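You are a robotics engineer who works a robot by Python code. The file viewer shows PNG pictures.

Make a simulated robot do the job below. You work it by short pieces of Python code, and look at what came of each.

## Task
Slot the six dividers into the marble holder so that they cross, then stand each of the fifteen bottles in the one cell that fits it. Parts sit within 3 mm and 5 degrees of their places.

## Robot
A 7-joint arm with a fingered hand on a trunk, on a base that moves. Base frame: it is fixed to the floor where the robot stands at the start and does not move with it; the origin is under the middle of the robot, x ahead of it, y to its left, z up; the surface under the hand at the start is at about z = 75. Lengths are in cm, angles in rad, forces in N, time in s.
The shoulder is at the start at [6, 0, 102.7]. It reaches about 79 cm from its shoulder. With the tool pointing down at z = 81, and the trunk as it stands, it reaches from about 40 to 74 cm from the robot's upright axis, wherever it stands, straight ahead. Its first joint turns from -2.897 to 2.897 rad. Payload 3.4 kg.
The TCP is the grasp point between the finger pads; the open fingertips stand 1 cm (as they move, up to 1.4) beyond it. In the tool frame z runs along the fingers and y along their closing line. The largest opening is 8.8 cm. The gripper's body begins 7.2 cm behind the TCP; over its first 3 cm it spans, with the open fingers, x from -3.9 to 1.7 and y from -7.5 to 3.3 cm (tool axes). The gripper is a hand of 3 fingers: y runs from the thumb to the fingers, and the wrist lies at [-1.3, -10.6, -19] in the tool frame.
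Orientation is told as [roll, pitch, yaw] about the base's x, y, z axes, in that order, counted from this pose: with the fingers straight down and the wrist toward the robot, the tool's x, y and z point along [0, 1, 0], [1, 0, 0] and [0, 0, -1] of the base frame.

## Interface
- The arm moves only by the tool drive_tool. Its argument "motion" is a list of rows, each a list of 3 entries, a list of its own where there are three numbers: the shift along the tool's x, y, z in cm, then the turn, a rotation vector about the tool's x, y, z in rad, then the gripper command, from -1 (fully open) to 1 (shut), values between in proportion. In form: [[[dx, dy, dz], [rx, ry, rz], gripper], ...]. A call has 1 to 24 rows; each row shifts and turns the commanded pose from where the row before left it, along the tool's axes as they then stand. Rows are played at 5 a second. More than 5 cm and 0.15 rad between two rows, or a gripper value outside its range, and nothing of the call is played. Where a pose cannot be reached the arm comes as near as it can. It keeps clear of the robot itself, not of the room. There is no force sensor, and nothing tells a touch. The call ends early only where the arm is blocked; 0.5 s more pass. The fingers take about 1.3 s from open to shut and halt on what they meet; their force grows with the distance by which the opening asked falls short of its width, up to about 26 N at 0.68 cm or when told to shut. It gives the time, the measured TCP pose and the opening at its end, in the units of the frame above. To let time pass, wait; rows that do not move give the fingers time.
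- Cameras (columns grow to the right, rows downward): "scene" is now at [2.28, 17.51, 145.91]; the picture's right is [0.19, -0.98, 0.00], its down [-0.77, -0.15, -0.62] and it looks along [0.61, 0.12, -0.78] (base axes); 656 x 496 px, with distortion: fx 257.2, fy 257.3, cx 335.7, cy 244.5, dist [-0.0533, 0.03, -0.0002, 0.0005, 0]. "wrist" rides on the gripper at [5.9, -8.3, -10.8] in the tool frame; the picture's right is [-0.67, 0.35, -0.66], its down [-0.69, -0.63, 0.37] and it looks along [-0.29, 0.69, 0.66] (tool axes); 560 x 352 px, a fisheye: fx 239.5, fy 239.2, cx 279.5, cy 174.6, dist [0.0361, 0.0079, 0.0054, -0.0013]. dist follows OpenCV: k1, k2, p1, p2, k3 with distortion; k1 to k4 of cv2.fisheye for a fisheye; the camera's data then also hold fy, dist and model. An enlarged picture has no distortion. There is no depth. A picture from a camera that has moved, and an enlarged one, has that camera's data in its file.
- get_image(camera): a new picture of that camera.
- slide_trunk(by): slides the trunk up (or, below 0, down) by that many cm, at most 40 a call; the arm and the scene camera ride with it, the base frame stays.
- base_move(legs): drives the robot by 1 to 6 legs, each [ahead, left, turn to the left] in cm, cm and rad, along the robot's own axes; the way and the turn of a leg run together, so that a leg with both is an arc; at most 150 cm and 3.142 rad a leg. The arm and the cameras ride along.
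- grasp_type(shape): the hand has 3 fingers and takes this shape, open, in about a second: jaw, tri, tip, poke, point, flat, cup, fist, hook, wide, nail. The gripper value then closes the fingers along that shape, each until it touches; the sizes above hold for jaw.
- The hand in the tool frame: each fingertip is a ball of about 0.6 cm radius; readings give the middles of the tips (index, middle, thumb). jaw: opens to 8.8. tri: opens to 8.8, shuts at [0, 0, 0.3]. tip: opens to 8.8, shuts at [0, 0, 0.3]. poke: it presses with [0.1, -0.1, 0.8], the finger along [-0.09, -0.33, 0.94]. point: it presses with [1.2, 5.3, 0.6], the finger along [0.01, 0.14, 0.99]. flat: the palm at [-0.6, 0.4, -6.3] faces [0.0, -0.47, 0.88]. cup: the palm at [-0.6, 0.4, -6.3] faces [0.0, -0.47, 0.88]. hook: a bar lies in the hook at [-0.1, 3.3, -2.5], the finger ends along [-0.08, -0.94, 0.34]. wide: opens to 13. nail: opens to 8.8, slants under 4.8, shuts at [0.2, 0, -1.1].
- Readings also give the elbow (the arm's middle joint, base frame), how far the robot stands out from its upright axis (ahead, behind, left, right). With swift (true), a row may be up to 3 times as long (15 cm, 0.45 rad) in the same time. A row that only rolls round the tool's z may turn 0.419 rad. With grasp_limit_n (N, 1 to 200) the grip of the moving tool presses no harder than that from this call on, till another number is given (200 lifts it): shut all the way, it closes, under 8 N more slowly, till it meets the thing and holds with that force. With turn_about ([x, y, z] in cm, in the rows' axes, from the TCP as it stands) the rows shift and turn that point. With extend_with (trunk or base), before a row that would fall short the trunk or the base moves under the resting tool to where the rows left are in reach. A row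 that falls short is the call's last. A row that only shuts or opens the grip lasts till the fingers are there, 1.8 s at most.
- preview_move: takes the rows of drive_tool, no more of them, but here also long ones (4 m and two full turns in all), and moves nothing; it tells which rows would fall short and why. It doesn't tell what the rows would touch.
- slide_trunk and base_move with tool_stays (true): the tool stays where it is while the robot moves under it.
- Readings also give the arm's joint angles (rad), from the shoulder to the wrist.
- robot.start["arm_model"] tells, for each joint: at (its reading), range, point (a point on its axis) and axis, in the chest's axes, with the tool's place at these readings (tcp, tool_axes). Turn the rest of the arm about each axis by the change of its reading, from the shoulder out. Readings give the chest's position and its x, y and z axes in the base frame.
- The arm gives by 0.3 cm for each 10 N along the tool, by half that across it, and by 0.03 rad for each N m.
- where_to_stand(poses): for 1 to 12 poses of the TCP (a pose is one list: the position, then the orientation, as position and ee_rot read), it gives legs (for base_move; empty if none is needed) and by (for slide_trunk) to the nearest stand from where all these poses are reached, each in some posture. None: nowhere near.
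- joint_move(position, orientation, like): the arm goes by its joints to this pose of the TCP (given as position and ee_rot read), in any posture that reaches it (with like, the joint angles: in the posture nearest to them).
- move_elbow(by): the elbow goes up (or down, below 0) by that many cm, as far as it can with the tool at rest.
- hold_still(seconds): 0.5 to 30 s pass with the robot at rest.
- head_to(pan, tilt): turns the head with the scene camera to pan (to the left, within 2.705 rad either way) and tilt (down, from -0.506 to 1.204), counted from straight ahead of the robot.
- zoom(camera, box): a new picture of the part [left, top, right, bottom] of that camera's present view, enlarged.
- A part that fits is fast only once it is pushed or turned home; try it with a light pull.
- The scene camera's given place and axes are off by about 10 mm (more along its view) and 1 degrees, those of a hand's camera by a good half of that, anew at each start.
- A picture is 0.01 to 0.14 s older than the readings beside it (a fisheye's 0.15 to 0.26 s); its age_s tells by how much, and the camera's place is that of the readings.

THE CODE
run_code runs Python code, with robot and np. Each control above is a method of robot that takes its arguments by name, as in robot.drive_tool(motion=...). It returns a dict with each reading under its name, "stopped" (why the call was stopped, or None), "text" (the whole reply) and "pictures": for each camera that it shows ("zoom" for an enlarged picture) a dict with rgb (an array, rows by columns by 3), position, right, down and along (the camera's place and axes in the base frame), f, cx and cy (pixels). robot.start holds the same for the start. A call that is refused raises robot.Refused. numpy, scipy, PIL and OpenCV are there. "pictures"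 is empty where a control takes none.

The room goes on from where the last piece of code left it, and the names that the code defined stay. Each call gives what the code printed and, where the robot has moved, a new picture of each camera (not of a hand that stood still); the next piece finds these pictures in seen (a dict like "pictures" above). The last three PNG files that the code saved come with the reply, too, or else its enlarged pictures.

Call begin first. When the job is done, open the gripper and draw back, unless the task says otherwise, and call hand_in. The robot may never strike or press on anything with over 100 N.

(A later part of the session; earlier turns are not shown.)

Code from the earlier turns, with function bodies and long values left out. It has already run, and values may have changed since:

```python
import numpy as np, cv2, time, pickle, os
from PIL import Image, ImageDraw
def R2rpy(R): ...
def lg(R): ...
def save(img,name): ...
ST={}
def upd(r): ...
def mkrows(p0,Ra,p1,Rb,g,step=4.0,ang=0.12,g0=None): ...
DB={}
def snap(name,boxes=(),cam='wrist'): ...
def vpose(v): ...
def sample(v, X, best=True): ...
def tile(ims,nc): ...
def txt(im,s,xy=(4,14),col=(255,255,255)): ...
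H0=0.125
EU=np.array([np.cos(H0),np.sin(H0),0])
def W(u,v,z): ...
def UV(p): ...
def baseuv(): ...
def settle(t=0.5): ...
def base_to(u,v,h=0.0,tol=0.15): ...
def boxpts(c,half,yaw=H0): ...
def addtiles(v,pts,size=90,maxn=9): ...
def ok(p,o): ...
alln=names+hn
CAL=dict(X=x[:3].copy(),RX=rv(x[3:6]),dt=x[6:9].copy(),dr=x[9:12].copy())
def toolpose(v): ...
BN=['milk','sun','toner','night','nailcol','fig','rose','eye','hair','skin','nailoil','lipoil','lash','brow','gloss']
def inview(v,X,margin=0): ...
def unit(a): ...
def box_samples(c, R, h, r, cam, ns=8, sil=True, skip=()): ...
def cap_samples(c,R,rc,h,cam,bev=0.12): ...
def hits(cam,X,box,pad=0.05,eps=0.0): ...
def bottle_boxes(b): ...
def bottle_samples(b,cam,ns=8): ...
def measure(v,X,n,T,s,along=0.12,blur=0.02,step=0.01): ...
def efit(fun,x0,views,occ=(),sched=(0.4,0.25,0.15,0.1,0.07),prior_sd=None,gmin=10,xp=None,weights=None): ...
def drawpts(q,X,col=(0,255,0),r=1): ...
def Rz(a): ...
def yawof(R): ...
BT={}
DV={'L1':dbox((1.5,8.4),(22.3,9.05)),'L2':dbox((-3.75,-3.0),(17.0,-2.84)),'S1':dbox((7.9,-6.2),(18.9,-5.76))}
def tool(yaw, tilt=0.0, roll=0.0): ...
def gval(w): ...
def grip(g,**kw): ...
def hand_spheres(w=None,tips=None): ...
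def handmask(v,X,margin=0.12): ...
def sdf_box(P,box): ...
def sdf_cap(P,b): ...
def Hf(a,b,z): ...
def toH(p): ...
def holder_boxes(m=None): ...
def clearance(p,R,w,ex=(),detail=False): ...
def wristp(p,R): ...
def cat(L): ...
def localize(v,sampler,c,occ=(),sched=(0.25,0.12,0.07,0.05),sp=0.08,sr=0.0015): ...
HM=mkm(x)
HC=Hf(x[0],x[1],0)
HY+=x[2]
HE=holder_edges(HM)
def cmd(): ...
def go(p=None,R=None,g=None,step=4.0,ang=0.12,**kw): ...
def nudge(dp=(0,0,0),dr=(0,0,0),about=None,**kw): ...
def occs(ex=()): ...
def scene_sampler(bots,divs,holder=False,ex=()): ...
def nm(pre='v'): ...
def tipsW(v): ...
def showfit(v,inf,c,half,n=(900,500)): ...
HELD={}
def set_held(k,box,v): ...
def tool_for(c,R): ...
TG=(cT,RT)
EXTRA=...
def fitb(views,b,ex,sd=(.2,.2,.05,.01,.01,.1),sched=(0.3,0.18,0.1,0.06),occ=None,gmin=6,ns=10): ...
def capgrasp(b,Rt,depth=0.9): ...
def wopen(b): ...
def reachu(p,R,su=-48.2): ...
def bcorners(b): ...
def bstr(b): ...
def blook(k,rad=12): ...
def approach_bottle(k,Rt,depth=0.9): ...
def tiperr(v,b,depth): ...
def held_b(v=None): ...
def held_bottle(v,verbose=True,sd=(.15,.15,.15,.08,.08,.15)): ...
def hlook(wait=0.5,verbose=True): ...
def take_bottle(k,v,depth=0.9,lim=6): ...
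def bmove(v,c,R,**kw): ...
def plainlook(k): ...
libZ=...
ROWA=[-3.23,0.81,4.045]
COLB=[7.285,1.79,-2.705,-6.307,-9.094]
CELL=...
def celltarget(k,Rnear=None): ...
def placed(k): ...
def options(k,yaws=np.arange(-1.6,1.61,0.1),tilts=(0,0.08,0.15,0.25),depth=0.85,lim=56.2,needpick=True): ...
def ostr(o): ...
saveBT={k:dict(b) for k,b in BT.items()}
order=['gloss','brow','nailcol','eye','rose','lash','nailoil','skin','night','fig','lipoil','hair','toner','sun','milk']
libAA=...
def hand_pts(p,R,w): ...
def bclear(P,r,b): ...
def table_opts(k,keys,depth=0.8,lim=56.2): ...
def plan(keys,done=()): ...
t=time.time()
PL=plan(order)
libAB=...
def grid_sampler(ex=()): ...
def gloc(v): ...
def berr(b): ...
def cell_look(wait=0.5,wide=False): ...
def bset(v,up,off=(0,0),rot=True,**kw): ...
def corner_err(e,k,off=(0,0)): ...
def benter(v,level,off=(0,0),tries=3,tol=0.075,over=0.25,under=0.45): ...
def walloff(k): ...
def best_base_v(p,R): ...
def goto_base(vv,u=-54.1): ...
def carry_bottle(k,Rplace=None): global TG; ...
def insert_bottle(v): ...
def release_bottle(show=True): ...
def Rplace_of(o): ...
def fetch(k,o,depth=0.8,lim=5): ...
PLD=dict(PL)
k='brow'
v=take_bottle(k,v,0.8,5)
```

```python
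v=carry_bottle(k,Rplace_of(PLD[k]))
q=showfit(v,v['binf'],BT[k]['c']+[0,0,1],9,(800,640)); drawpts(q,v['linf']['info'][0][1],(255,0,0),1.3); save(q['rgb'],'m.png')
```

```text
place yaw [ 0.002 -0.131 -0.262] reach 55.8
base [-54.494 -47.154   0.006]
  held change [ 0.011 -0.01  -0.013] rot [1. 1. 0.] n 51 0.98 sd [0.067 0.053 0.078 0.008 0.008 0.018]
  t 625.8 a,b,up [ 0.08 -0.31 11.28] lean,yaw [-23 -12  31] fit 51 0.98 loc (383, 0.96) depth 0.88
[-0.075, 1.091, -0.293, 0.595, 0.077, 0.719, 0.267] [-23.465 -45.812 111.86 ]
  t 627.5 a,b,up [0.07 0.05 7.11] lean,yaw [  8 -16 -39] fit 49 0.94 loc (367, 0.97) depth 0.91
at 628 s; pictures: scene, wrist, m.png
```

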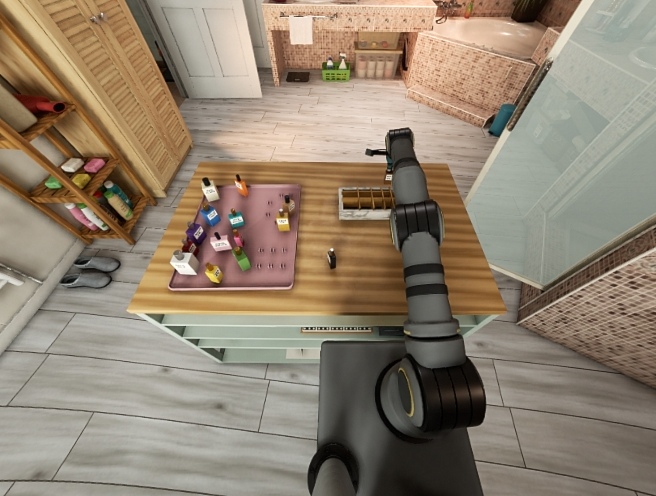

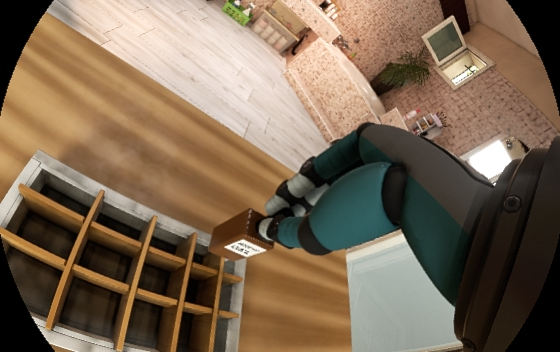

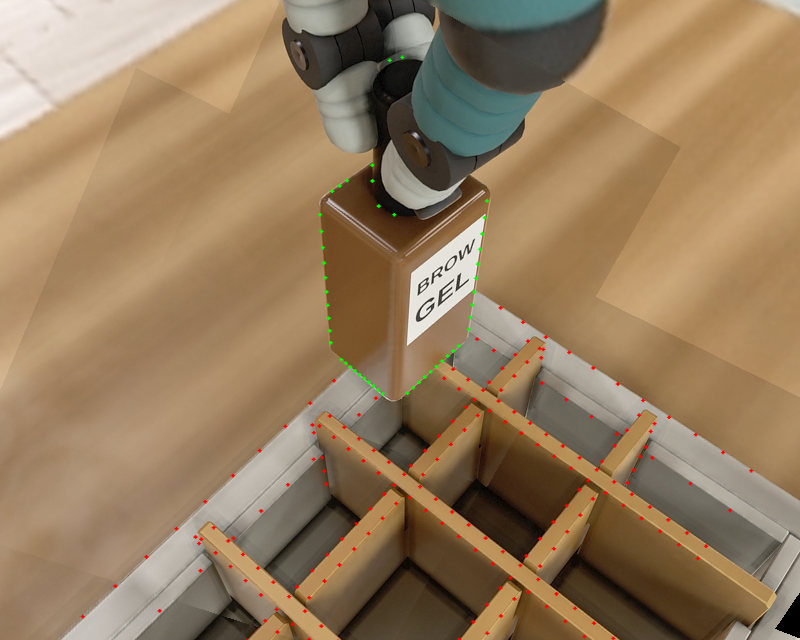

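```python
v,done=insert_bottle(v); print(done)
q=showfit(v,v['binf'],BT[k]['c']+[0,0,4],6,(600,520)); save(q['rgb'],'m.png')
```

```text
t 628.8 a,b,up [ 0.14 -0.06  4.67] lean,yaw [ -4   3 -10] fit 49 0.96 loc (366, 0.98) depth 0.87
  t 630.2 a,b,up [0.08 0.19 4.65] lean,yaw [21 -8 31] fit 51 0.92 loc (373, 0.98) depth 0.87
  t 631.5 a,b,up [ 0.03 -0.03  4.59] lean,yaw [1 1 4] fit 51 0.96 loc (363, 0.97) depth 0.86
  t 632.9 a,b,up [ 0.02 -0.08  3.93] lean,yaw [-29  -2  -2] fit 40 0.97 loc (362, 0.98) depth 0.85
  t 634.1 a,b,up [-0.02 -0.03  3.18] lean,yaw [-5 -3  2] fit 26 1.0 loc (361, 0.97) depth 0.85
  t 635.2 a,b,up [ 0.02 -0.02  2.48] lean,yaw [ 5 -5  6] fit 24 1.0 loc (358, 0.97) depth 0.85
  t 636.4 a,b,up [-0.05 -0.03  1.64] lean,yaw [-2  3 -3] fit 20 1.0 loc (352, 0.97) depth 0.85
  t 637.9 a,b,up [-0.05  0.03  0.09] lean,yaw [ 1  4 -6] fit 14 1.0 loc (340, 0.97) depth 0.86
[('L2', 1.69), ('S2', 1.75)]
True
at 638 s; pictures: scene, wrist, m.png
```

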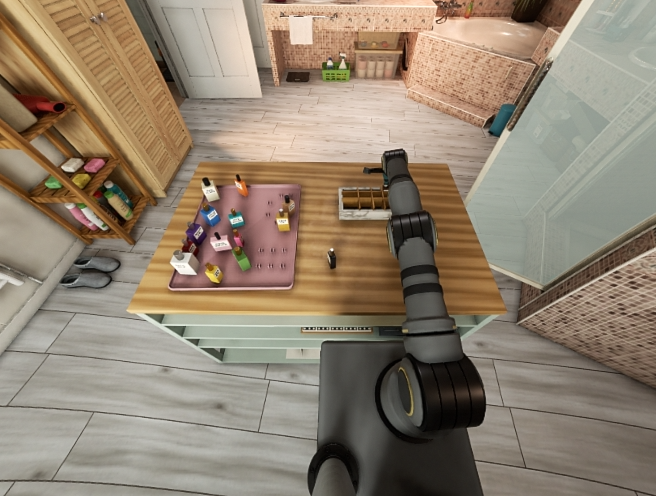

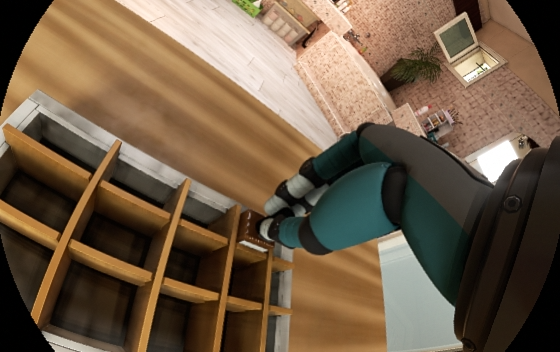

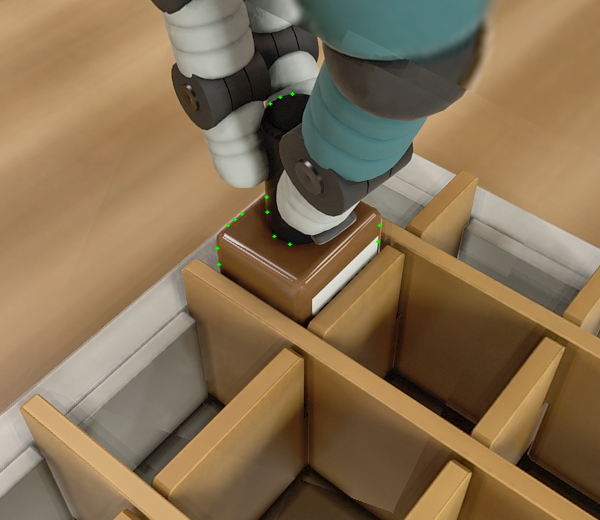

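```python
release_bottle(); os.replace('m.png','p.png')
k='nailcol'; v=fetch(k,PLD[k]); v=take_bottle(k,v,0.8,5)
save(np.array(Image.open('p.png')),'p.png')
```

```text
brow placed a,b,up [ 0.06  0.02 -0.01] lean,yaw [-2 -1 -5] 30 1.0
base [-53.581 -26.97   -0.003]
clear [('nailcol_body', 0.97), ('milk_body', 2.12), ('night_body', 2.57), ('milk', 2.86)]
[-0.264, 0.784, 0.588, 1.412, 0.162, 0.38, -0.771] [-28.44  -19.799 119.13 ] 2.24
uv [-6.999 15.637 75.545] yaw 172.4 L 3.37 W 2.17 H 5.30 hc 2.63 rc 0.62
uv [-7.001 15.631 75.552] yaw 172.1 L 3.37 W 2.19 H 5.28 hc 2.64 rc 0.61 789 0.96 loc (159, 0.9748427672955975)
err [-0.031 -0.025 -0.011]
single-view bias [ 0.01   0.006 -0.007  0.     0.001 -0.005] 33 1.0
0.41 [[0.51, 0.64, 0.36], [-0.84, 0.79, 0.33], [-0.1, -0.98, 0.28]]
  held change [ 0.026 -0.062 -0.029] rot [10.  0. 13.] n 29 1.0 sd [0.062 0.064 0.084 0.008 0.009 0.023]
  held change [-0.02   0.057  0.002] rot [-6. 56. 29.] n 35 0.97 sd [0.057 0.065 0.09  0.008 0.013 0.023]
[[0.56, 0.61, 0.28], [-0.84, 0.79, 0.33], [0.02, -1.1, 0.2]]
at 659 s; pictures: scene, wrist, m.png, p.png
```

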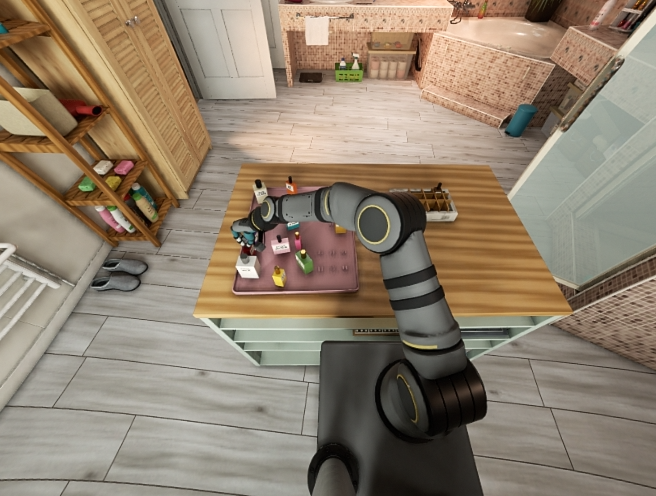

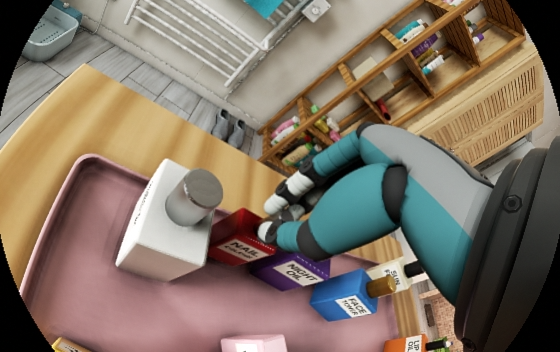

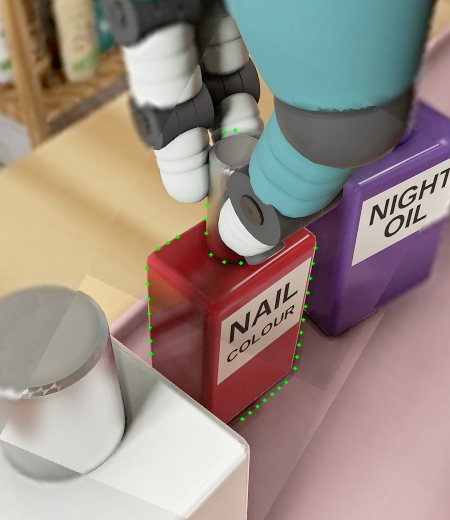

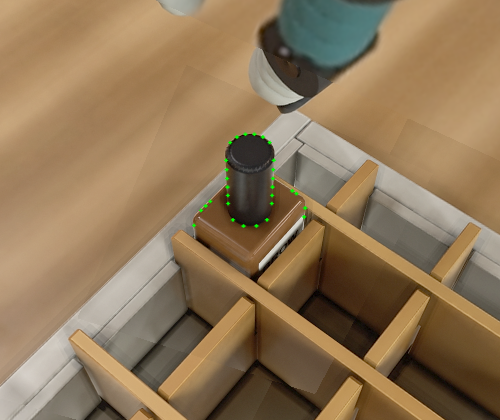

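```python
libAC = r'''
def goto_base(vv,need=56.0):
    # need: wrist distance from a shoulder at u=-48.2; come close only when the reach asks for it
    bu=baseuv(); ut=-54.2 if need>54.8 else -55.0
    if abs(vv-bu[1])>4:
        base_to(-55.1 if abs(vv-bu[1])>15 else ut,vv); bu=baseuv()
    if (need>54.8 and bu[0]<ut-0.35) or abs(bu[2])>0.02: base_to(ut,bu[1])
    settle(); print('base',baseuv())
def carry_bottle(k,Rplace=None):
    global TG
    b=BT[k]; cp,cR=cmd(); nudge((0,0,87.5-b['c'][2]),step=2.5)
    cands=[(celltarget(k)[0],celltarget(k)[1]@Rz(a)) for a in(0,np.pi)]
    TG=min(cands,key=lambda t:np.linalg.norm(lg(tool_for(*t)[1]@Rplace.T)))
    z=cmd()[0][2]; v=hlook(verbose=False)
    pt,Rt=tool_for(*TG); vb=best_base_v(pt,Rt); rr=reachu(pt,Rt); print('place rpy',R2rpy(Rt)-[0,0,H0],'reach',round(rr,1))
    go(W(4,baseuv()[1]+UV(pt)[1]-vb,z),Rt,ang=0.1)
    goto_base(vb,rr+0.7)
    if not(ok(np.r_[pt[:2],z],Rt) and ok(pt,Rt)): raise RuntimeError('reach')
    r=go(np.r_[pt[:2],z],Rt); v=cell_look(wide=True); print(r['joint angles'],UV(r['elbow']))
    for i in range(3):
        if np.abs(v['e'][:2]).max()<0.3 and np.abs(v['e'][3:]).max()<0.06: break
        bset(v,10.8); v=cell_look()
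    bset(v,7.2,step=2); v=cell_look(); return v
def fetch(k,o,depth=0.8):
    Rk=o['Rk']; pg=capgrasp(BT[k],Rk,depth); vb=best_base_v(pg,Rk); rr=reachu(pg,Rk)
    slack=min(np.sqrt(max(52**2-rr**2,0))*0.8,25); vb=float(np.clip(baseuv()[1],vb-slack,vb+slack))
    go(W(4,baseuv()[1],97),None,gval(wopen(BT[k])))
    goto_base(vb,rr+0.7)
    v,inf=approach_bottle(k,Rk,depth)
    return v
'''
open('lib.py','a').write(libAC); exec(libAC)
v=carry_bottle(k,Rplace_of(PLD[k])); v,done=insert_bottle(v); print(done)
if done: release_bottle()
else: save(showfit(v,v['binf'],BT[k]['c']+[0,0,4],6,(600,520))['rgb'],'m.png')
```

```text
place rpy [-0.001 -0.134 -0.221] reach 55.7
base [-54.585 -44.109   0.003]
  held change [ 0.014 -0.014 -0.018] rot [ 2.  1. -1.] n 50 1.0 sd [0.064 0.047 0.075 0.007 0.008 0.013]
  t 669.9 a,b,up [ 0.17 -0.24 11.1 ] lean,yaw [-2 -5 44] fit 50 1.0 loc (363, 0.98) depth 0.76
[-0.059, 1.112, -0.237, 0.546, 0.045, 0.73, 0.236] [-23.728 -43.733 111.03 ]
  t 671.3 a,b,up [-0.07  0.05  7.23] lean,yaw [3 3 1] fit 50 1.0 loc (340, 0.97) depth 0.77
  t 672.6 a,b,up [0.13 0.19 4.61] lean,yaw [  6 -19  -8] fit 51 1.0 loc (333, 0.97) depth 0.74
  t 673.8 a,b,up [ 0.35 -0.06  4.64] lean,yaw [ -6 -34 -25] fit 50 1.0 loc (333, 0.97) depth 0.75
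  t 674.9 a,b,up [0.11 0.   4.65] lean,yaw [-6 -2 -3] fit 49 1.0 loc (335, 0.97) depth 0.75
  t 676.1 a,b,up [ 0.05 -0.06  4.  ] lean,yaw [-12  -5  11] fit 41 1.0 loc (336, 0.98) depth 0.72
  t 677.3 a,b,up [-0.04  0.02  3.11] lean,yaw [ 8 10  8] fit 27 1.0 loc (331, 0.98) depth 0.72
  t 678.5 a,b,up [-0.08  0.02  2.51] lean,yaw [2 2 1] fit 23 1.0 loc (333, 0.98) depth 0.72
  t 679.6 a,b,up [ 0.03 -0.08  1.66] lean,yaw [-5 -7 36] fit 21 1.0 loc (332, 0.99) depth 0.72
  t 680.8 a,b,up [ 0.03 -0.06  0.14] lean,yaw [-12  -1   1] fit 14 1.0 loc (331, 0.98) depth 0.72
[('brow', 1.57), ('brow_body', 1.91)]
True
nailcol placed a,b,up [ 0.01 -0.   -0.01] lean,yaw [-2  2 14] 33 1.0
  off command by [-0.076 -0.186 -2.14 ] [0.001 0.002 0.004]
at 686 s; pictures: scene, wrist, m.png
```

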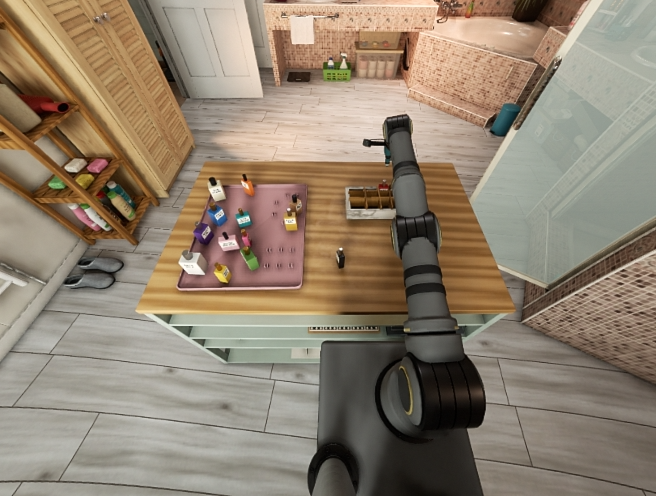

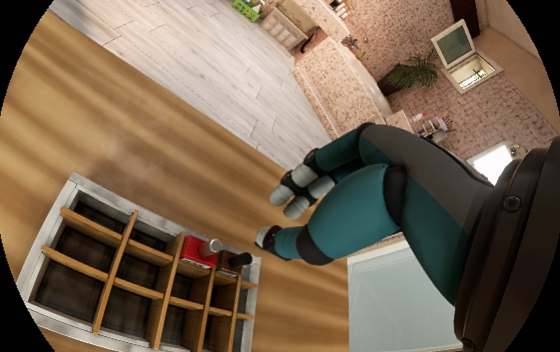

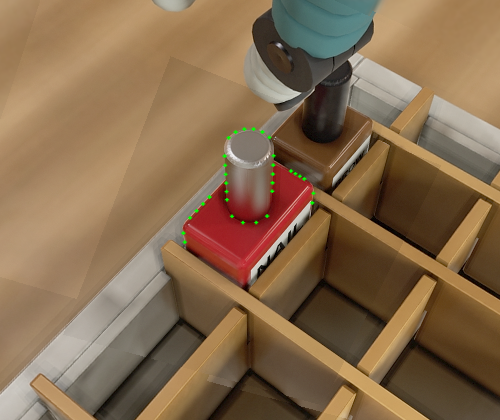

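```python
print(ST['r']['text']); print([k_ for k_ in ST['r'].keys()])
```

```text
time_s: 686.2
position: [97.93, -1.27, 92.86]
ee_rot: [-0.004, -0.076, -0.156]
grip_width: 1.72
shape: jaw
fingertips: [[0.52, 1.53, 0.43], [-0.92, 1.49, 0.26], [0.05, -1.54, 0.26]]
joint angles: [-0.044, 1.285, -0.279, 0.264, 0.051, 0.909, 0.326]
elbow: [55.3, -4.21, 106.63]
out of reach, approached as far as the arm can: row 2 (row 2: the arm is stretched; short by 2.0 cm and 0.0 rad)
joints allow a turn about the tool's z of: [0.0, -0.175]
trunk travel left (down, up): [-50.0, 9.0]
robot x, y, heading: [23.34, -8.57, 0.128]
stands out: [79.1, 27.0, 28.0, 26.5]
chest position: [23.6, -8.54, 102.46]
chest axes: [[0.9921, 0.1255, -0.0003], [-0.1255, 0.9921, -0.0006], [0.0002, 0.0006, 1.0]]
head pan, tilt: [0.002, 0.951]
['stopped', 'text', 'time_s', 'position', 'ee_rot', 'grip_width', 'shape', 'fingertips', 'joint angles', 'elbow', 'out of reach, approached as far as the arm can', "joints allow a turn about the tool's z of", 'trunk travel left (down, up)', 'robot x, y, heading', 'stands out', 'chest position', 'chest axes', 'head pan, tilt', 'pictures']
at 686 s; pictures: none, as the robot has not moved
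```

```python
libAD = r'''
def drive(p,R,g=None,step=4.0,ang=0.12,**kw):
    p0,Ra=cmd()
    if g is not None: ST['g']=g
    rows=mkrows(p0,Ra,np.array(p,float),R,ST['g'],step,ang)
    for i in range(0,len(rows),24):
        r=upd(robot.drive_tool(motion=rows[i:i+24],**kw))
        if r.get('stopped') or any(q.startswith('out of reach') for q in r):
            ST.pop('cp',None); print('STOPPED',r['text']); raise RuntimeError('stopped')
    ST['cp']=np.array(p,float); ST['cR']=R.copy(); return r
def reachu(p,R,su=-48.2):
    wr=UV(wristp(p,R)); return float(np.hypot(wr[0]-su,wr[2]-104))
def release_bottle(show='p.png'):
    k=HELD['k']; b=BT[k]; r=grip(gval(2*b['rc']+0.5)); settle(0.5); HELD.clear()
    b=dict(b); b['c'],b['R']=TG[0].copy(),TG[1].copy(); BT[k]=b
    nudge((0,0,2.2),step=1.1); nudge((0,0,3.0)); settle(0.5)
    v=snap(nm('k')); addtiles(v,boxpts(Hf(0,np.clip(toH(TG[0])[1],-3,3),79.5),[6.6,8.5,1.0],HY),120,4); addtiles(v,bcorners(b),110,2); gloc(v)
    b,inf,x=fitb([v],b,k,sd=(.1,.1,.15,.01,.01,.04),sched=(0.25,0.15,0.08,0.05)); e=berr(b); BT[k]=b; b['placed']=True
    print(k,'placed a,b,up',np.round(e[:3],2),'lean,yaw',np.round(e[3:]*1000).astype(int),inf['n'],round(inf['inl'],2))
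    if show: save(showfit(v,inf,b['c']+[0,0,5],7,(420,360))['rgb'],show)
    nudge(-5*EU+[0,0,95-cmd()[0][2]])
    pickle.dump(dict(BT=BT,DV=DV,CAL=CAL,HM=HM,HC=HC,HY=HY),open('state.pkl','wb'))
'''
open('lib.py','a').write(libAD); exec(libAD)
ST.pop('cp',None); go(ST['p']-10*EU+[0,0,1]); print(ST['p']-cmd()[0],lg(ST['R']@cmd()[1].T))
r=upd(robot.slide_trunk(by=3.0)); settle(); ST.pop('cp',None); print(r['chest position'],r['joint angles'])
k='lipoil'; v=fetch(k,PLD[k]); v=take_bottle(k,v,0.8,5)
```

```text
[0.032 0.047 0.06 ] [ 0.001 -0.004  0.   ]
[23.4, -8.5, 105.57] [-0.274, 0.621, -0.38, 1.424, 0.007, 0.435, 0.316]
base [-54.055   1.259  -0.001]
clear [('lipoil_body', 0.75), ('table', 7.13), ('toner', 7.48), ('sun_body', 8.32)]
[0.021, 1.154, 0.108, 0.716, 0.056, 0.417, -0.202] [-22.69    1.097 113.04 ] 2.05
uv [22.129  5.377 75.548] yaw 55.4 L 3.88 W 1.69 H 6.54 hc 2.58 rc 0.60
uv [22.135  5.379 75.546] yaw 54.7 L 3.89 W 1.70 H 6.54 hc 2.58 rc 0.60 896 0.94 loc (101, 0.9801980198019802)
err [-0.015 -0.119 -0.051]
err [-0.002  0.066 -0.034]
single-view bias [-0.024  0.008  0.01   0.002  0.003 -0.013] 65 1.0
0.07 [[0.51, 0.89, 0.38], [-0.94, 0.94, 0.25], [-0.03, -1.02, 0.26]]
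  held change [-0.012 -0.069 -0.023] rot [  1.   1. 111.] n 62 1.0 sd [0.053 0.017 0.042 0.004 0.006 0.014]
  held change [ 0.066 -0.044 -0.024] rot [ 14. -37. -86.] n 58 0.95 sd [0.081 0.021 0.064 0.004 0.009 0.018]
[[0.45, 0.77, 0.35], [-0.92, 0.87, 0.32], [-0.09, -1.04, 0.31]]
at 706 s; pictures: scene, wrist, m.png
```

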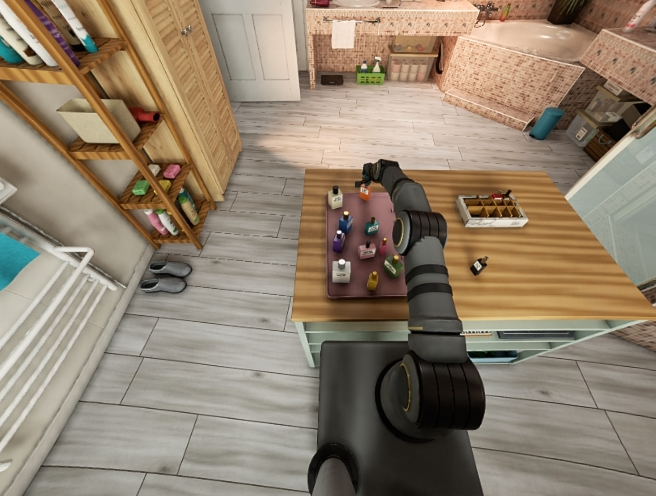

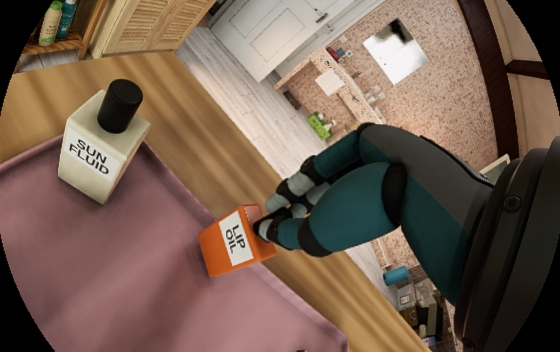

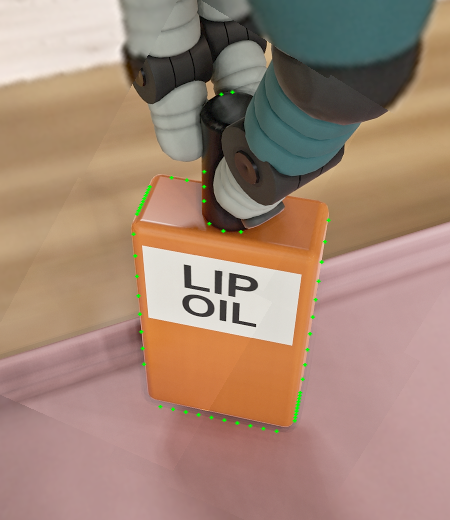

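```python
libAE = r'''
def edgescore(v,b,ex):
    cam=vpose(v)[0]; X,n,T,val=bottle_samples(b,cam,10); val=val.copy()
    for bx in occs(ex)+holder_boxes(): val&=~hits(cam,X,bx,0.08,0.3)
    idx=np.nonzero(val)[0]; idx=idx[~handmask(v,X[idx])]
    off,g=measure(v,X[idx],n[idx],T[idx],0.04); return float((np.minimum(g,60)*np.exp(-0.5*(off/0.03)**2)).sum())
def held_bottle(v,verbose=True,sd=(.15,.15,.15,.08,.08,.15)):
    k=HELD['k']; b0=held_b(v)
    c=[fitb([v],b0,k,sd=sd,sched=(0.2,0.12,0.08,0.05)),fitb([v],b0,k,sd=sd,sched=(0.4,0.3,0.2,0.12,0.08,0.05),gmin=14)]
    if c[0][1]['inl']<0.9 or verbose: c.append(fitb([v],b0,k,sd=(.3,.3,.3,.15,.15,.3),sched=(0.7,0.5,0.3,0.18,0.1,0.07,0.05),gmin=10))
    s=[edgescore(v,o[0],k)*w for o,w in zip(c,(1,0.98,0.95))]
    b,inf,x=c[int(np.argmax(s))]; BT[k]=b; set_held(k,(b['c'],b['R']),v); v['binf']=inf
    if verbose: print('  held change',UV(b['c']+b['R'][:,2]*b['H'])-UV(b0['c']+b0['R'][:,2]*b0['H']),'rot',np.round(lg(b['R']@b0['R'].T)@Rz(H0)*1000),'n',inf['n'],round(inf['inl'],2),'scores',np.round(s))
    return b,inf
'''
open('lib.py','a').write(libAE); exec(libAE)
b,inf=held_bottle(v); i1=showfit(v,inf,b['c']+[0,0,4],4.5,(450,520))['rgb']
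v=hlook(); i2=showfit(v,v['binf'],BT[k]['c']+[0,0,4],4.5,(450,520))['rgb']; save(np.hstack([i1,i2]),'m.png')
```

```text
held change [ 0.045 -0.021 -0.013] rot [-13. -17.  -6.] n 61 0.9 scores [3062. 2999. 2207.]
  held change [ 0.018 -0.004 -0.018] rot [ 1.  2. -2.] n 61 0.93 scores [3077. 3036. 2256.]
at 706 s; pictures: scene, wrist, m.png
```

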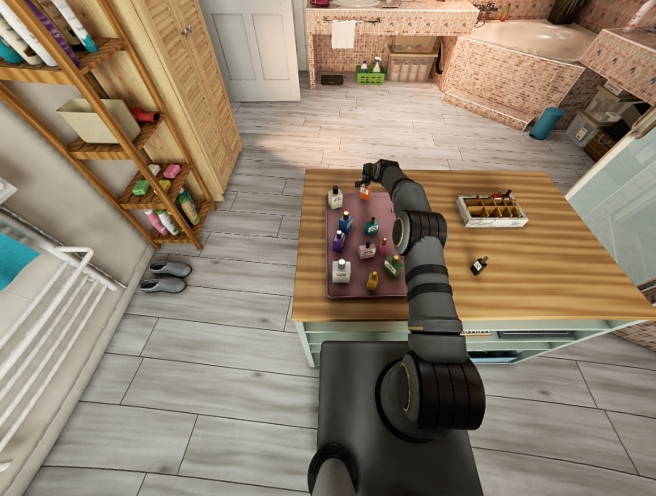

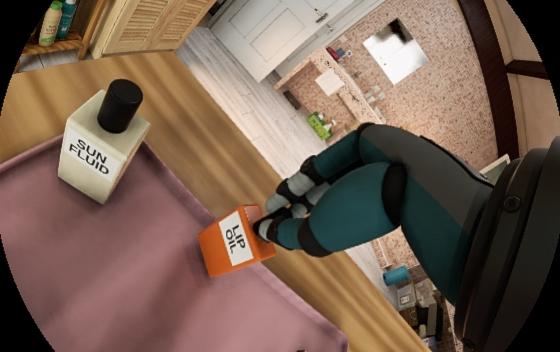

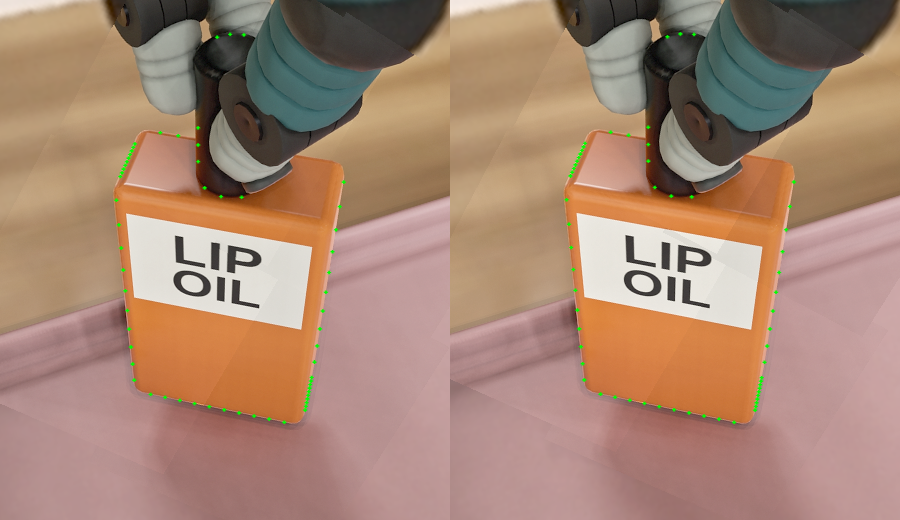

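```python
ims=[]; LB={}
for kk in BN:
    b=saveBT[kk] if kk!='lash' else dict(saveBT[kk],c=W(11.638,-8.753,75.498),R=Rz(H0+np.radians(21.4)))
    best=None
    for n in alln:
        vv=DB[n]; cam=vpose(vv)[0]
        for s in(-1,1):
            cc=b['c']+s*b['W']/2*b['R'][:,1]+[0,0,b['H']*0.65]; d=cam-cc; L=np.linalg.norm(d)
            if not inview(vv,cc,15): continue
            P=cc+np.array([[a*b['L']/2,0,z] for a in(-.9,0,.9) for z in(-1.2,0,1.2)])@b['R'].T
            if any(hits(cam,P,bx).any() for j,o in saveBT.items() if j!=kk for bx in bottle_boxes(o)): continue
            sc=s*(d@b['R'][:,1])/L/L
            if best is None or sc>best[0]: best=(sc,n,s)
    _,n,s=best; a=np.arange(-3,3,0.03); z=np.arange(0,7.2,0.03)[::-1]
    X=b['c']+s*b['W']/2*b['R'][:,1]-s*a[None,:,None]*b['R'][:,0]+z[:,None,None]*np.array([0,0,1.])
    im=sample(DB[n],X); g=im.min(2).astype(float); ims.append(txt(im,kk+' '+n))
    msk=(np.abs(a)<b['L']/2-0.1)[None]&((z>1)&(z<b['H']-0.2))[:,None]
    th=(np.percentile(g[msk],92)+np.percentile(g[(np.abs(a)<b['L']/2-0.3)[None]&((z>0.5)&(z<1.5))[:,None]],50))/2
    m=(g>th)&msk; rows=z[m.sum(1)>0.25*b['L']/0.03]; cols=a[m.sum(0)>25]
    if len(rows) and len(cols): print(kk,'L %.2f H %.2f'%(b['L'],b['H']),'label x %.2f %.2f z %.2f %.2f'%(cols.min(),cols.max(),rows.min(),rows.max()),'frac %.3f %.3f %.3f'%((cols.max()-cols.min())/b['L'],rows.min()/b['H'],rows.max()/b['H']))
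save(tile(ims,5),'m.png')
```

```text
milk L 5.37 H 6.74 label x -2.58 2.58 z 2.61 6.54 frac 0.962 0.387 0.970
sun L 4.39 H 6.54 label x -2.07 2.04 z 2.52 6.33 frac 0.935 0.385 0.968
toner L 3.86 H 6.33 label x -1.65 1.71 z 3.42 5.79 frac 0.870 0.540 0.914
night L 4.35 H 6.02 label x -1.89 1.92 z 3.12 5.52 frac 0.876 0.519 0.918
nailcol L 3.37 H 5.30 label x -1.41 1.41 z 2.43 4.80 frac 0.837 0.459 0.906
fig L 5.38 H 5.58 label x -2.43 2.40 z 2.70 5.10 frac 0.897 0.484 0.914
rose L 5.38 H 5.15 label x -2.58 2.43 z 2.19 4.92 frac 0.932 0.425 0.955
eye L 4.37 H 4.98 label x -1.92 1.92 z 2.01 4.41 frac 0.878 0.404 0.886
hair L 3.89 H 6.73 label x -1.68 1.65 z 3.78 6.18 frac 0.857 0.561 0.918
skin L 3.38 H 5.79 label x -1.35 1.47 z 2.88 5.31 frac 0.835 0.498 0.917
nailoil L 3.02 H 5.62 label x -1.23 1.20 z 2.67 5.07 frac 0.805 0.475 0.902
lipoil L 3.88 H 6.54 label x -1.71 1.62 z 3.57 6.00 frac 0.858 0.546 0.918
lash L 2.99 H 5.96 label x -1.23 1.23 z 3.15 5.49 frac 0.824 0.529 0.921
brow L 2.57 H 5.09 label x -1.05 1.02 z 2.25 4.68 frac 0.806 0.442 0.919
gloss L 2.15 H 5.00 label x -0.87 0.96 z 2.04 4.41 frac 0.853 0.408 0.883
at 706 s; pictures: m.png
```

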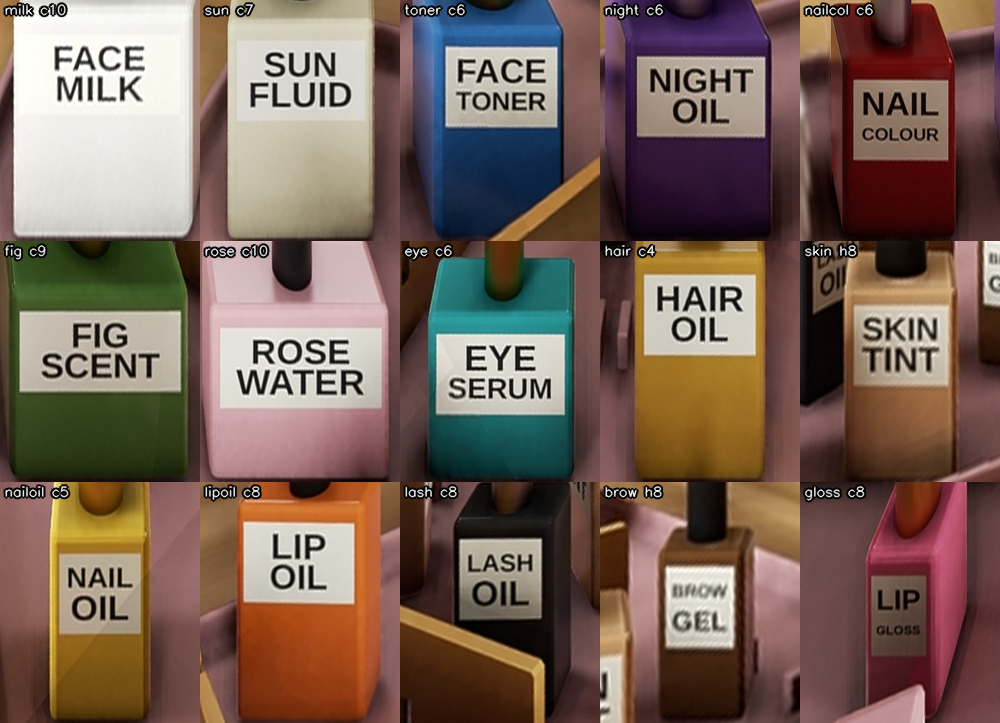

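```python
libAF = r'''
def label_samples(b,cam):
    c,R=b['c'],b['R']; cl=(cam-c)@R; hw=b['L']/2-0.25+b.get('dl',0); z2=b['H']-b.get('lz',0.5); z1=z2-2.4; Xs=[];Ts=[];Vs=[]
    for s in(-1,1):
        y=s*(b['W']/2+0.005); t=np.linspace(-hw+.25,hw-.25,8); u=np.linspace(z1+.25,z2-.25,6)
        P=np.array([[a,y,z] for z in(z1,z2) for a in t]+[[a,y,z] for a in(-hw,hw) for z in u]); T=np.array([[1,0,0.]]*16+[[0,0,1.]]*12)
        f=unit(cl-P)[:,1]*s; Xs.append(P);Ts.append(T);Vs.append(f>0.2)
    P=np.vstack(Xs);T=np.vstack(Ts); n=unit(np.cross(T,cl-P))
    return [c+P@R.T,n@R.T,T@R.T,np.concatenate(Vs)]
def bottle_samples(b,cam,ns=8):
    c,R=b['c'],b['R']
    A=box_samples(c+R[:,2]*b['H']/2,R,[b['L']/2,b['W']/2,b['H']/2],b.get('r',0.15),cam,ns)
    A[3]&=~hits(cam,A[0],bottle_boxes(b)[1],0.2)
    C=cap_samples(c+R[:,2]*b['H'],R,b['rc'],b['hc'],cam)
    return cat([A,C,label_samples(b,cam)])
def refit(k,views,sched=(0.12,0.08,0.05,0.05),sdp=.1,b=None,occ=None):
    b=b or BT[k]
    def mk(x): 
        o=dict(b); o.update(c=x[:3].copy(),R=Rz(x[3]),L=x[4],W=x[5],H=x[6]-x[2],hc=x[7]-x[6],rc=x[8],lz=x[9],dl=x[10]); return o
    x0=np.r_[b['c'],yawof(b['R']),b['L'],b['W'],b['c'][2]+b['H'],b['c'][2]+b['H']+b['hc'],b['rc'],b.get('lz',0.5),b.get('dl',0)]
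    x,inf=efit(lambda x,cam,v:bottle_samples(mk(x),cam,10),x0,views,occs(k) if occ is None else occ,sched,[sdp,sdp,.01,.05,.01,.01,.03,.03,.02,.05,.01],gmin=8)
    return mk(x),inf
'''
open('lib.py','a').write(libAF); exec(libAF)
NOM=np.array([5.35,4.35,3.85,3.35,2.95,2.55,2.17,1.75])
for kk in BN:
    if BT[kk].get('placed'): continue
    b=dict(saveBT[kk] if kk!='lash' else dict(saveBT[kk],c=W(11.638,-8.753,75.498),R=Rz(H0+np.radians(21.4))))
    b['L']=NOM[np.abs(NOM-b['L']).argmin()]; b['W']=NOM[np.abs(NOM-min(b['W'],2.6) if kk=='hair' else NOM-b['W']).argmin()]
    top=b['c'][2]+b['H']; b['c']=np.r_[b['c'][:2],75.53]; b['H']=top-75.53
    oc=[bx for j,o in saveBT.items() if j!=kk for bx in bottle_boxes(o)]
    b,inf=refit(kk,[DB[n] for n in alln if inview(DB[n],b['c']+[0,0,4],5)],b=b,occ=oc)
    print(f'{kk:8s}',bstr(b),'lz %.2f dl %.3f'%(b['lz'],b['dl']),inf['n'],round(inf['inl'],2))
    if kk in('lash','lipoil'): BT[kk].update({q:b[q] for q in('L','W','H','hc','rc','lz','dl')})
    else: BT[kk]=b
b,inf=held_bottle(v); save(showfit(v,inf,b['c']+[0,0,4],4.5,(450,520))['rgb'],'m.png'); print(inf['sd'])
```

```text
milk     uv [-12.573  14.853  75.531] yaw 89.0 L 5.36 W 3.86 H 6.78 hc 2.58 rc 1.05 lz 0.50 dl 0.000 694 0.96
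sun      uv [19.9   16.749 75.533] yaw 112.5 L 4.37 W 3.85 H 6.55 hc 2.58 rc 1.04 lz 0.53 dl -0.005 977 0.97
toner    uv [ 7.28  13.112 75.53 ] yaw 149.0 L 3.85 W 3.36 H 6.34 hc 2.61 rc 0.91 lz 0.50 dl 0.000 986 0.97
night    uv [-0.802 15.575 75.53 ] yaw 164.9 L 4.35 W 2.96 H 6.04 hc 2.61 rc 0.81 lz 0.51 dl -0.000 885 0.98
fig      uv [-10.102  -1.802  75.527] yaw 35.9 L 5.36 W 2.96 H 5.60 hc 2.64 rc 0.81 lz 0.52 dl 0.001 874 0.96
rose     uv [-4.1    6.267 75.531] yaw 102.6 L 5.36 W 2.18 H 5.16 hc 2.57 rc 0.60 lz 0.56 dl -0.002 1053 0.98
eye      uv [ 6.276  3.741 75.534] yaw 114.1 L 4.35 W 2.17 H 4.94 hc 2.53 rc 0.61 lz 0.52 dl -0.004 1014 0.97
hair     uv [  4.703 -13.156  75.525] yaw 94.6 L 3.85 W 2.55 H 6.73 hc 2.61 rc 0.70 lz 0.53 dl -0.001 489 0.86
skin     uv [ 12.018 -14.048  75.53 ] yaw 150.8 L 3.35 W 2.95 H 5.84 hc 2.56 rc 0.80 lz 0.52 dl -0.002 436 0.89
nailoil  uv [-15.657   5.253  75.531] yaw 167.3 L 2.96 W 2.56 H 5.66 hc 2.57 rc 0.71 lz 0.56 dl -0.003 890 0.94
lipoil   uv [22.121  5.384 75.532] yaw 53.5 L 3.85 W 1.76 H 6.56 hc 2.58 rc 0.60 lz 0.53 dl -0.000 1015 0.96
lash     uv [11.618 -8.744 75.526] yaw 21.4 L 2.96 W 1.75 H 5.96 hc 2.63 rc 0.62 lz 0.46 dl 0.002 585 0.91
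gloss    uv [-2.676  0.722 75.53 ] yaw 179.3 L 2.17 W 1.76 H 4.97 hc 2.58 rc 0.61 lz 0.59 dl 0.006 860 0.97
  held change [-0.014  0.054  0.002] rot [-13.  -4.  -9.] n 87 0.98 scores [4528. 4438. 4315.]
[0.063 0.017 0.062 0.003 0.005 0.009]
at 706 s; pictures: m.png
```

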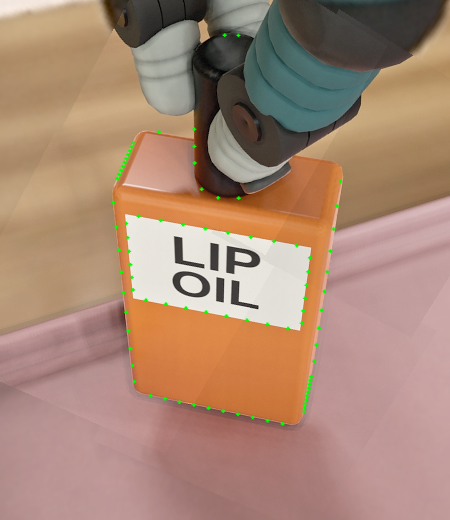

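```python
libAG = r'''
def put(k,o):
    v=carry_bottle(k,Rplace_of(o)); v,done=insert_bottle(v); print('inserted',done)
    if done: release_bottle()
    else: save(showfit(v,v['binf'],BT[k]['c']+[0,0,4],6,(600,520))['rgb'],'m.png')
    return v,done
'''
open('lib.py','a').write(libAG); exec(libAG)
v,done=put(k,PLD[k])
```

```text
place rpy [ 0.019 -0.12  -0.881] reach 52.3
base [-54.768 -44.68   -0.004]
  held change [-0.009  0.03   0.033] rot [-9. -2.  0.] n 89 1.0 scores [4508. 4388. 4239.]
  t 716.4 a,b,up [-0.01  0.03 11.41] lean,yaw [-13  -2 -75] fit 89 1.0 loc (321, 0.98) depth 0.86
[-0.374, 0.998, -0.756, 0.983, 0.038, 0.789, 0.937] [-26.657 -38.255 117.51 ]
  t 717.7 a,b,up [ 0.03  0.02 10.76] lean,yaw [ 1 -4 -5] fit 89 0.93 loc (348, 0.98) depth 0.86
  t 719.2 a,b,up [ 0.13 -0.04  7.2 ] lean,yaw [-7 -6  1] fit 89 0.93 loc (345, 0.99) depth 0.86
  t 720.5 a,b,up [-0.19 -0.01  4.57] lean,yaw [ 8 -2  1] fit 89 0.91 loc (331, 0.99) depth 0.84
  t 721.7 a,b,up [-0.03 -0.08  4.59] lean,yaw [3 6 0] fit 89 0.98 loc (336, 1.0) depth 0.82
  t 722.9 a,b,up [-0.04 -0.03  3.96] lean,yaw [ 1  0 -2] fit 78 0.96 loc (332, 0.99) depth 0.81
  t 724.0 a,b,up [-0.01  0.04  3.11] lean,yaw [ 3 -1 -3] fit 72 0.93 loc (333, 0.99) depth 0.80
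  t 725.2 a,b,up [0.05 0.03 2.5 ] lean,yaw [-5 -1 -5] fit 67 0.91 loc (325, 0.99) depth 0.79
  t 726.4 a,b,up [0.07 0.02 1.59] lean,yaw [-1 -5  2] fit 63 0.89 loc (324, 1.0) depth 0.77
  t 727.7 a,b,up [-0.03  0.16  0.14] lean,yaw [31 20 -6] fit 49 0.92 loc (313, 1.0) depth 0.77
[('S1', 3.14), ('L1', 3.62)]
inserted True
lipoil placed a,b,up [0.04 0.03 0.02] lean,yaw [ 2 -3 -8] 66 0.98
at 732 s; pictures: scene, wrist, p.png
```

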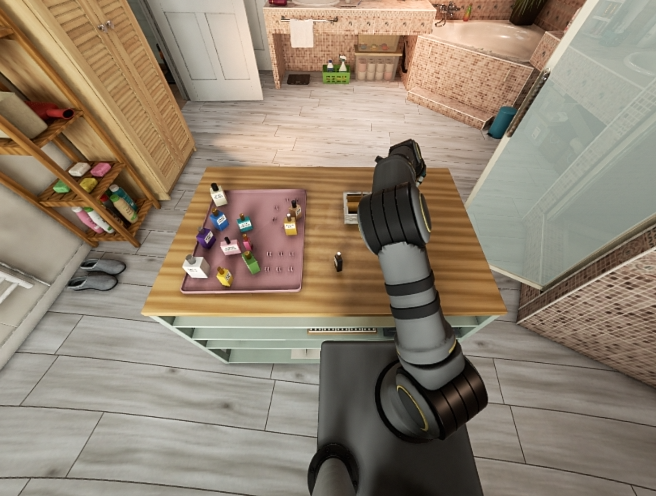

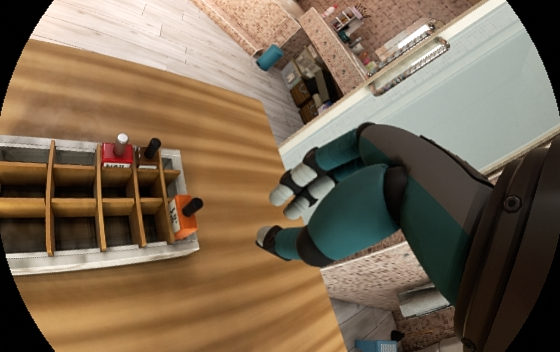

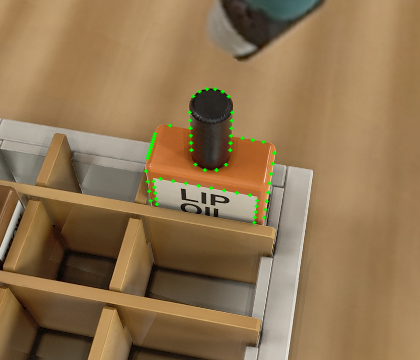

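```python
k='hair'; v=fetch(k,PLD[k]); v=take_bottle(k,v,0.85,6)
```

```text
base [-55.164 -19.202   0.008]
clear [('hair_body', 1.01), ('skin_body', 4.16), ('skin', 4.47), ('table', 7.75)]
[-0.754, 1.04, -0.855, 1.124, 0.073, 1.105, 1.443] [-30.743  -4.996 116.83 ] 2.57
uv [  4.703 -13.156  75.525] yaw 94.6 L 3.85 W 2.55 H 6.73 hc 2.61 rc 0.70
uv [  4.719 -13.153  75.519] yaw 95.1 L 3.86 W 2.56 H 6.74 hc 2.60 rc 0.70 626 0.93 loc (110, 0.8363636363636363)
err [-0.032 -0.021  0.029]
single-view bias [ 0.001  0.025  0.021 -0.002 -0.001  0.001] 56 1.0
0.65 [[0.47, 0.65, 0.43], [-0.95, 0.9, 0.29], [0.02, -1.22, 0.3]]
  held change [-0.074  0.048 -0.092] rot [  5. -11.   7.] n 50 0.96 scores [2382. 2336. 1881.]
  held change [-0.003  0.027 -0.046] rot [47.  6. 29.] n 50 1.0 scores [2469. 2420. 2314.]
[[0.56, 0.7, 0.3], [-0.95, 0.9, 0.29], [-0.01, -1.12, 0.25]]
at 746 s; pictures: scene, wrist, m.png
```

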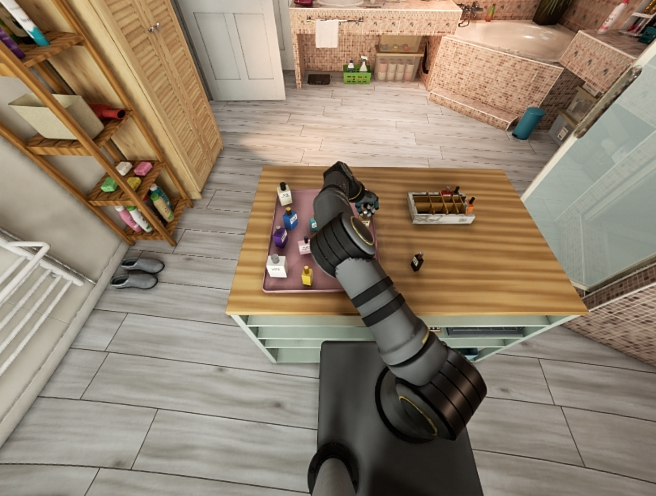

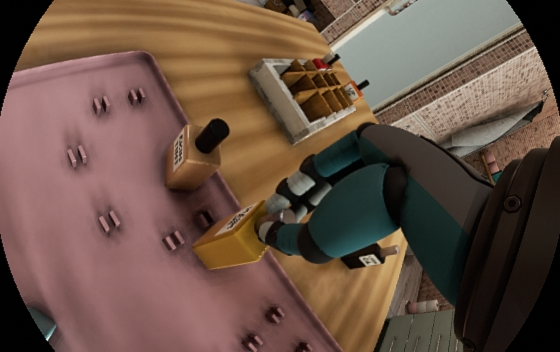

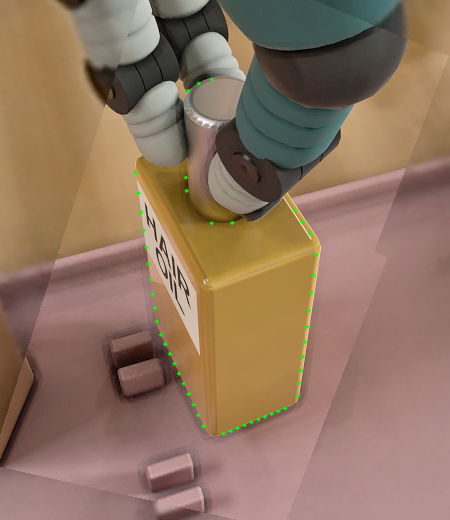

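```python
libAF=libAF.replace('Vs.append(f>0.2)','Vs.append(f>0.12)'); exec(libAF); open('lib.py','a').write(libAF)
v,done=put(k,PLD[k])
```

```text
place rpy [-0.028 -0.045  0.253] reach 50.5
base [-55.406 -53.207   0.002]
  held change [-0.023  0.008  0.027] rot [-1. -2. -1.] n 75 0.99 scores [4055. 3974. 3817.]
  t 756.1 a,b,up [ 0.01 -0.03 11.71] lean,yaw [-18 -28 -68] fit 75 0.99 loc (318, 0.99) depth 1.02
[0.021, 0.806, 0.033, 1.07, 0.202, 0.595, -0.389] [-28.155 -53.86  121.3  ]
  t 757.3 a,b,up [-0.   -0.09 10.79] lean,yaw [-7 -2  3] fit 71 1.0 loc (306, 0.98) depth 1.03
  t 758.8 a,b,up [-0.1  -0.14  7.24] lean,yaw [-3 11 88] fit 79 0.99 loc (311, 0.97) depth 1.02
  t 760.0 a,b,up [-0.17  0.07  4.52] lean,yaw [  9   0 -23] fit 79 0.99 loc (323, 0.96) depth 1.01
  t 761.3 a,b,up [-0.01  0.09  4.64] lean,yaw [2 0 1] fit 79 1.0 loc (316, 0.97) depth 1.01
  t 762.3 a,b,up [-0.06  0.03  4.57] lean,yaw [2 3 1] fit 79 0.99 loc (312, 0.97) depth 1.00
  t 763.5 a,b,up [-0.02 -0.    3.91] lean,yaw [ 8  2 -2] fit 77 1.0 loc (311, 0.97) depth 1.00
  t 764.6 a,b,up [0.01 0.04 3.23] lean,yaw [-5  0 -3] fit 68 0.99 loc (325, 0.94) depth 1.00
  t 765.7 a,b,up [-0.    0.01  2.47] lean,yaw [ 2  9 -1] fit 58 1.0 loc (324, 0.97) depth 0.99
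  t 766.9 a,b,up [0.01 0.02 1.56] lean,yaw [ 7 -3 -1] fit 54 1.0 loc (319, 0.97) depth 0.98
  t 768.2 a,b,up [0.01 0.04 0.12] lean,yaw [4 4 3] fit 40 1.0 loc (318, 0.97) depth 0.98
[('lipoil', 1.81), ('lipoil_body', 1.93)]
inserted True
hair placed a,b,up [ 0.04 -0.01  0.  ] lean,yaw [ 1 -1 11] 59 0.95
at 773 s; pictures: scene, wrist, p.png
```

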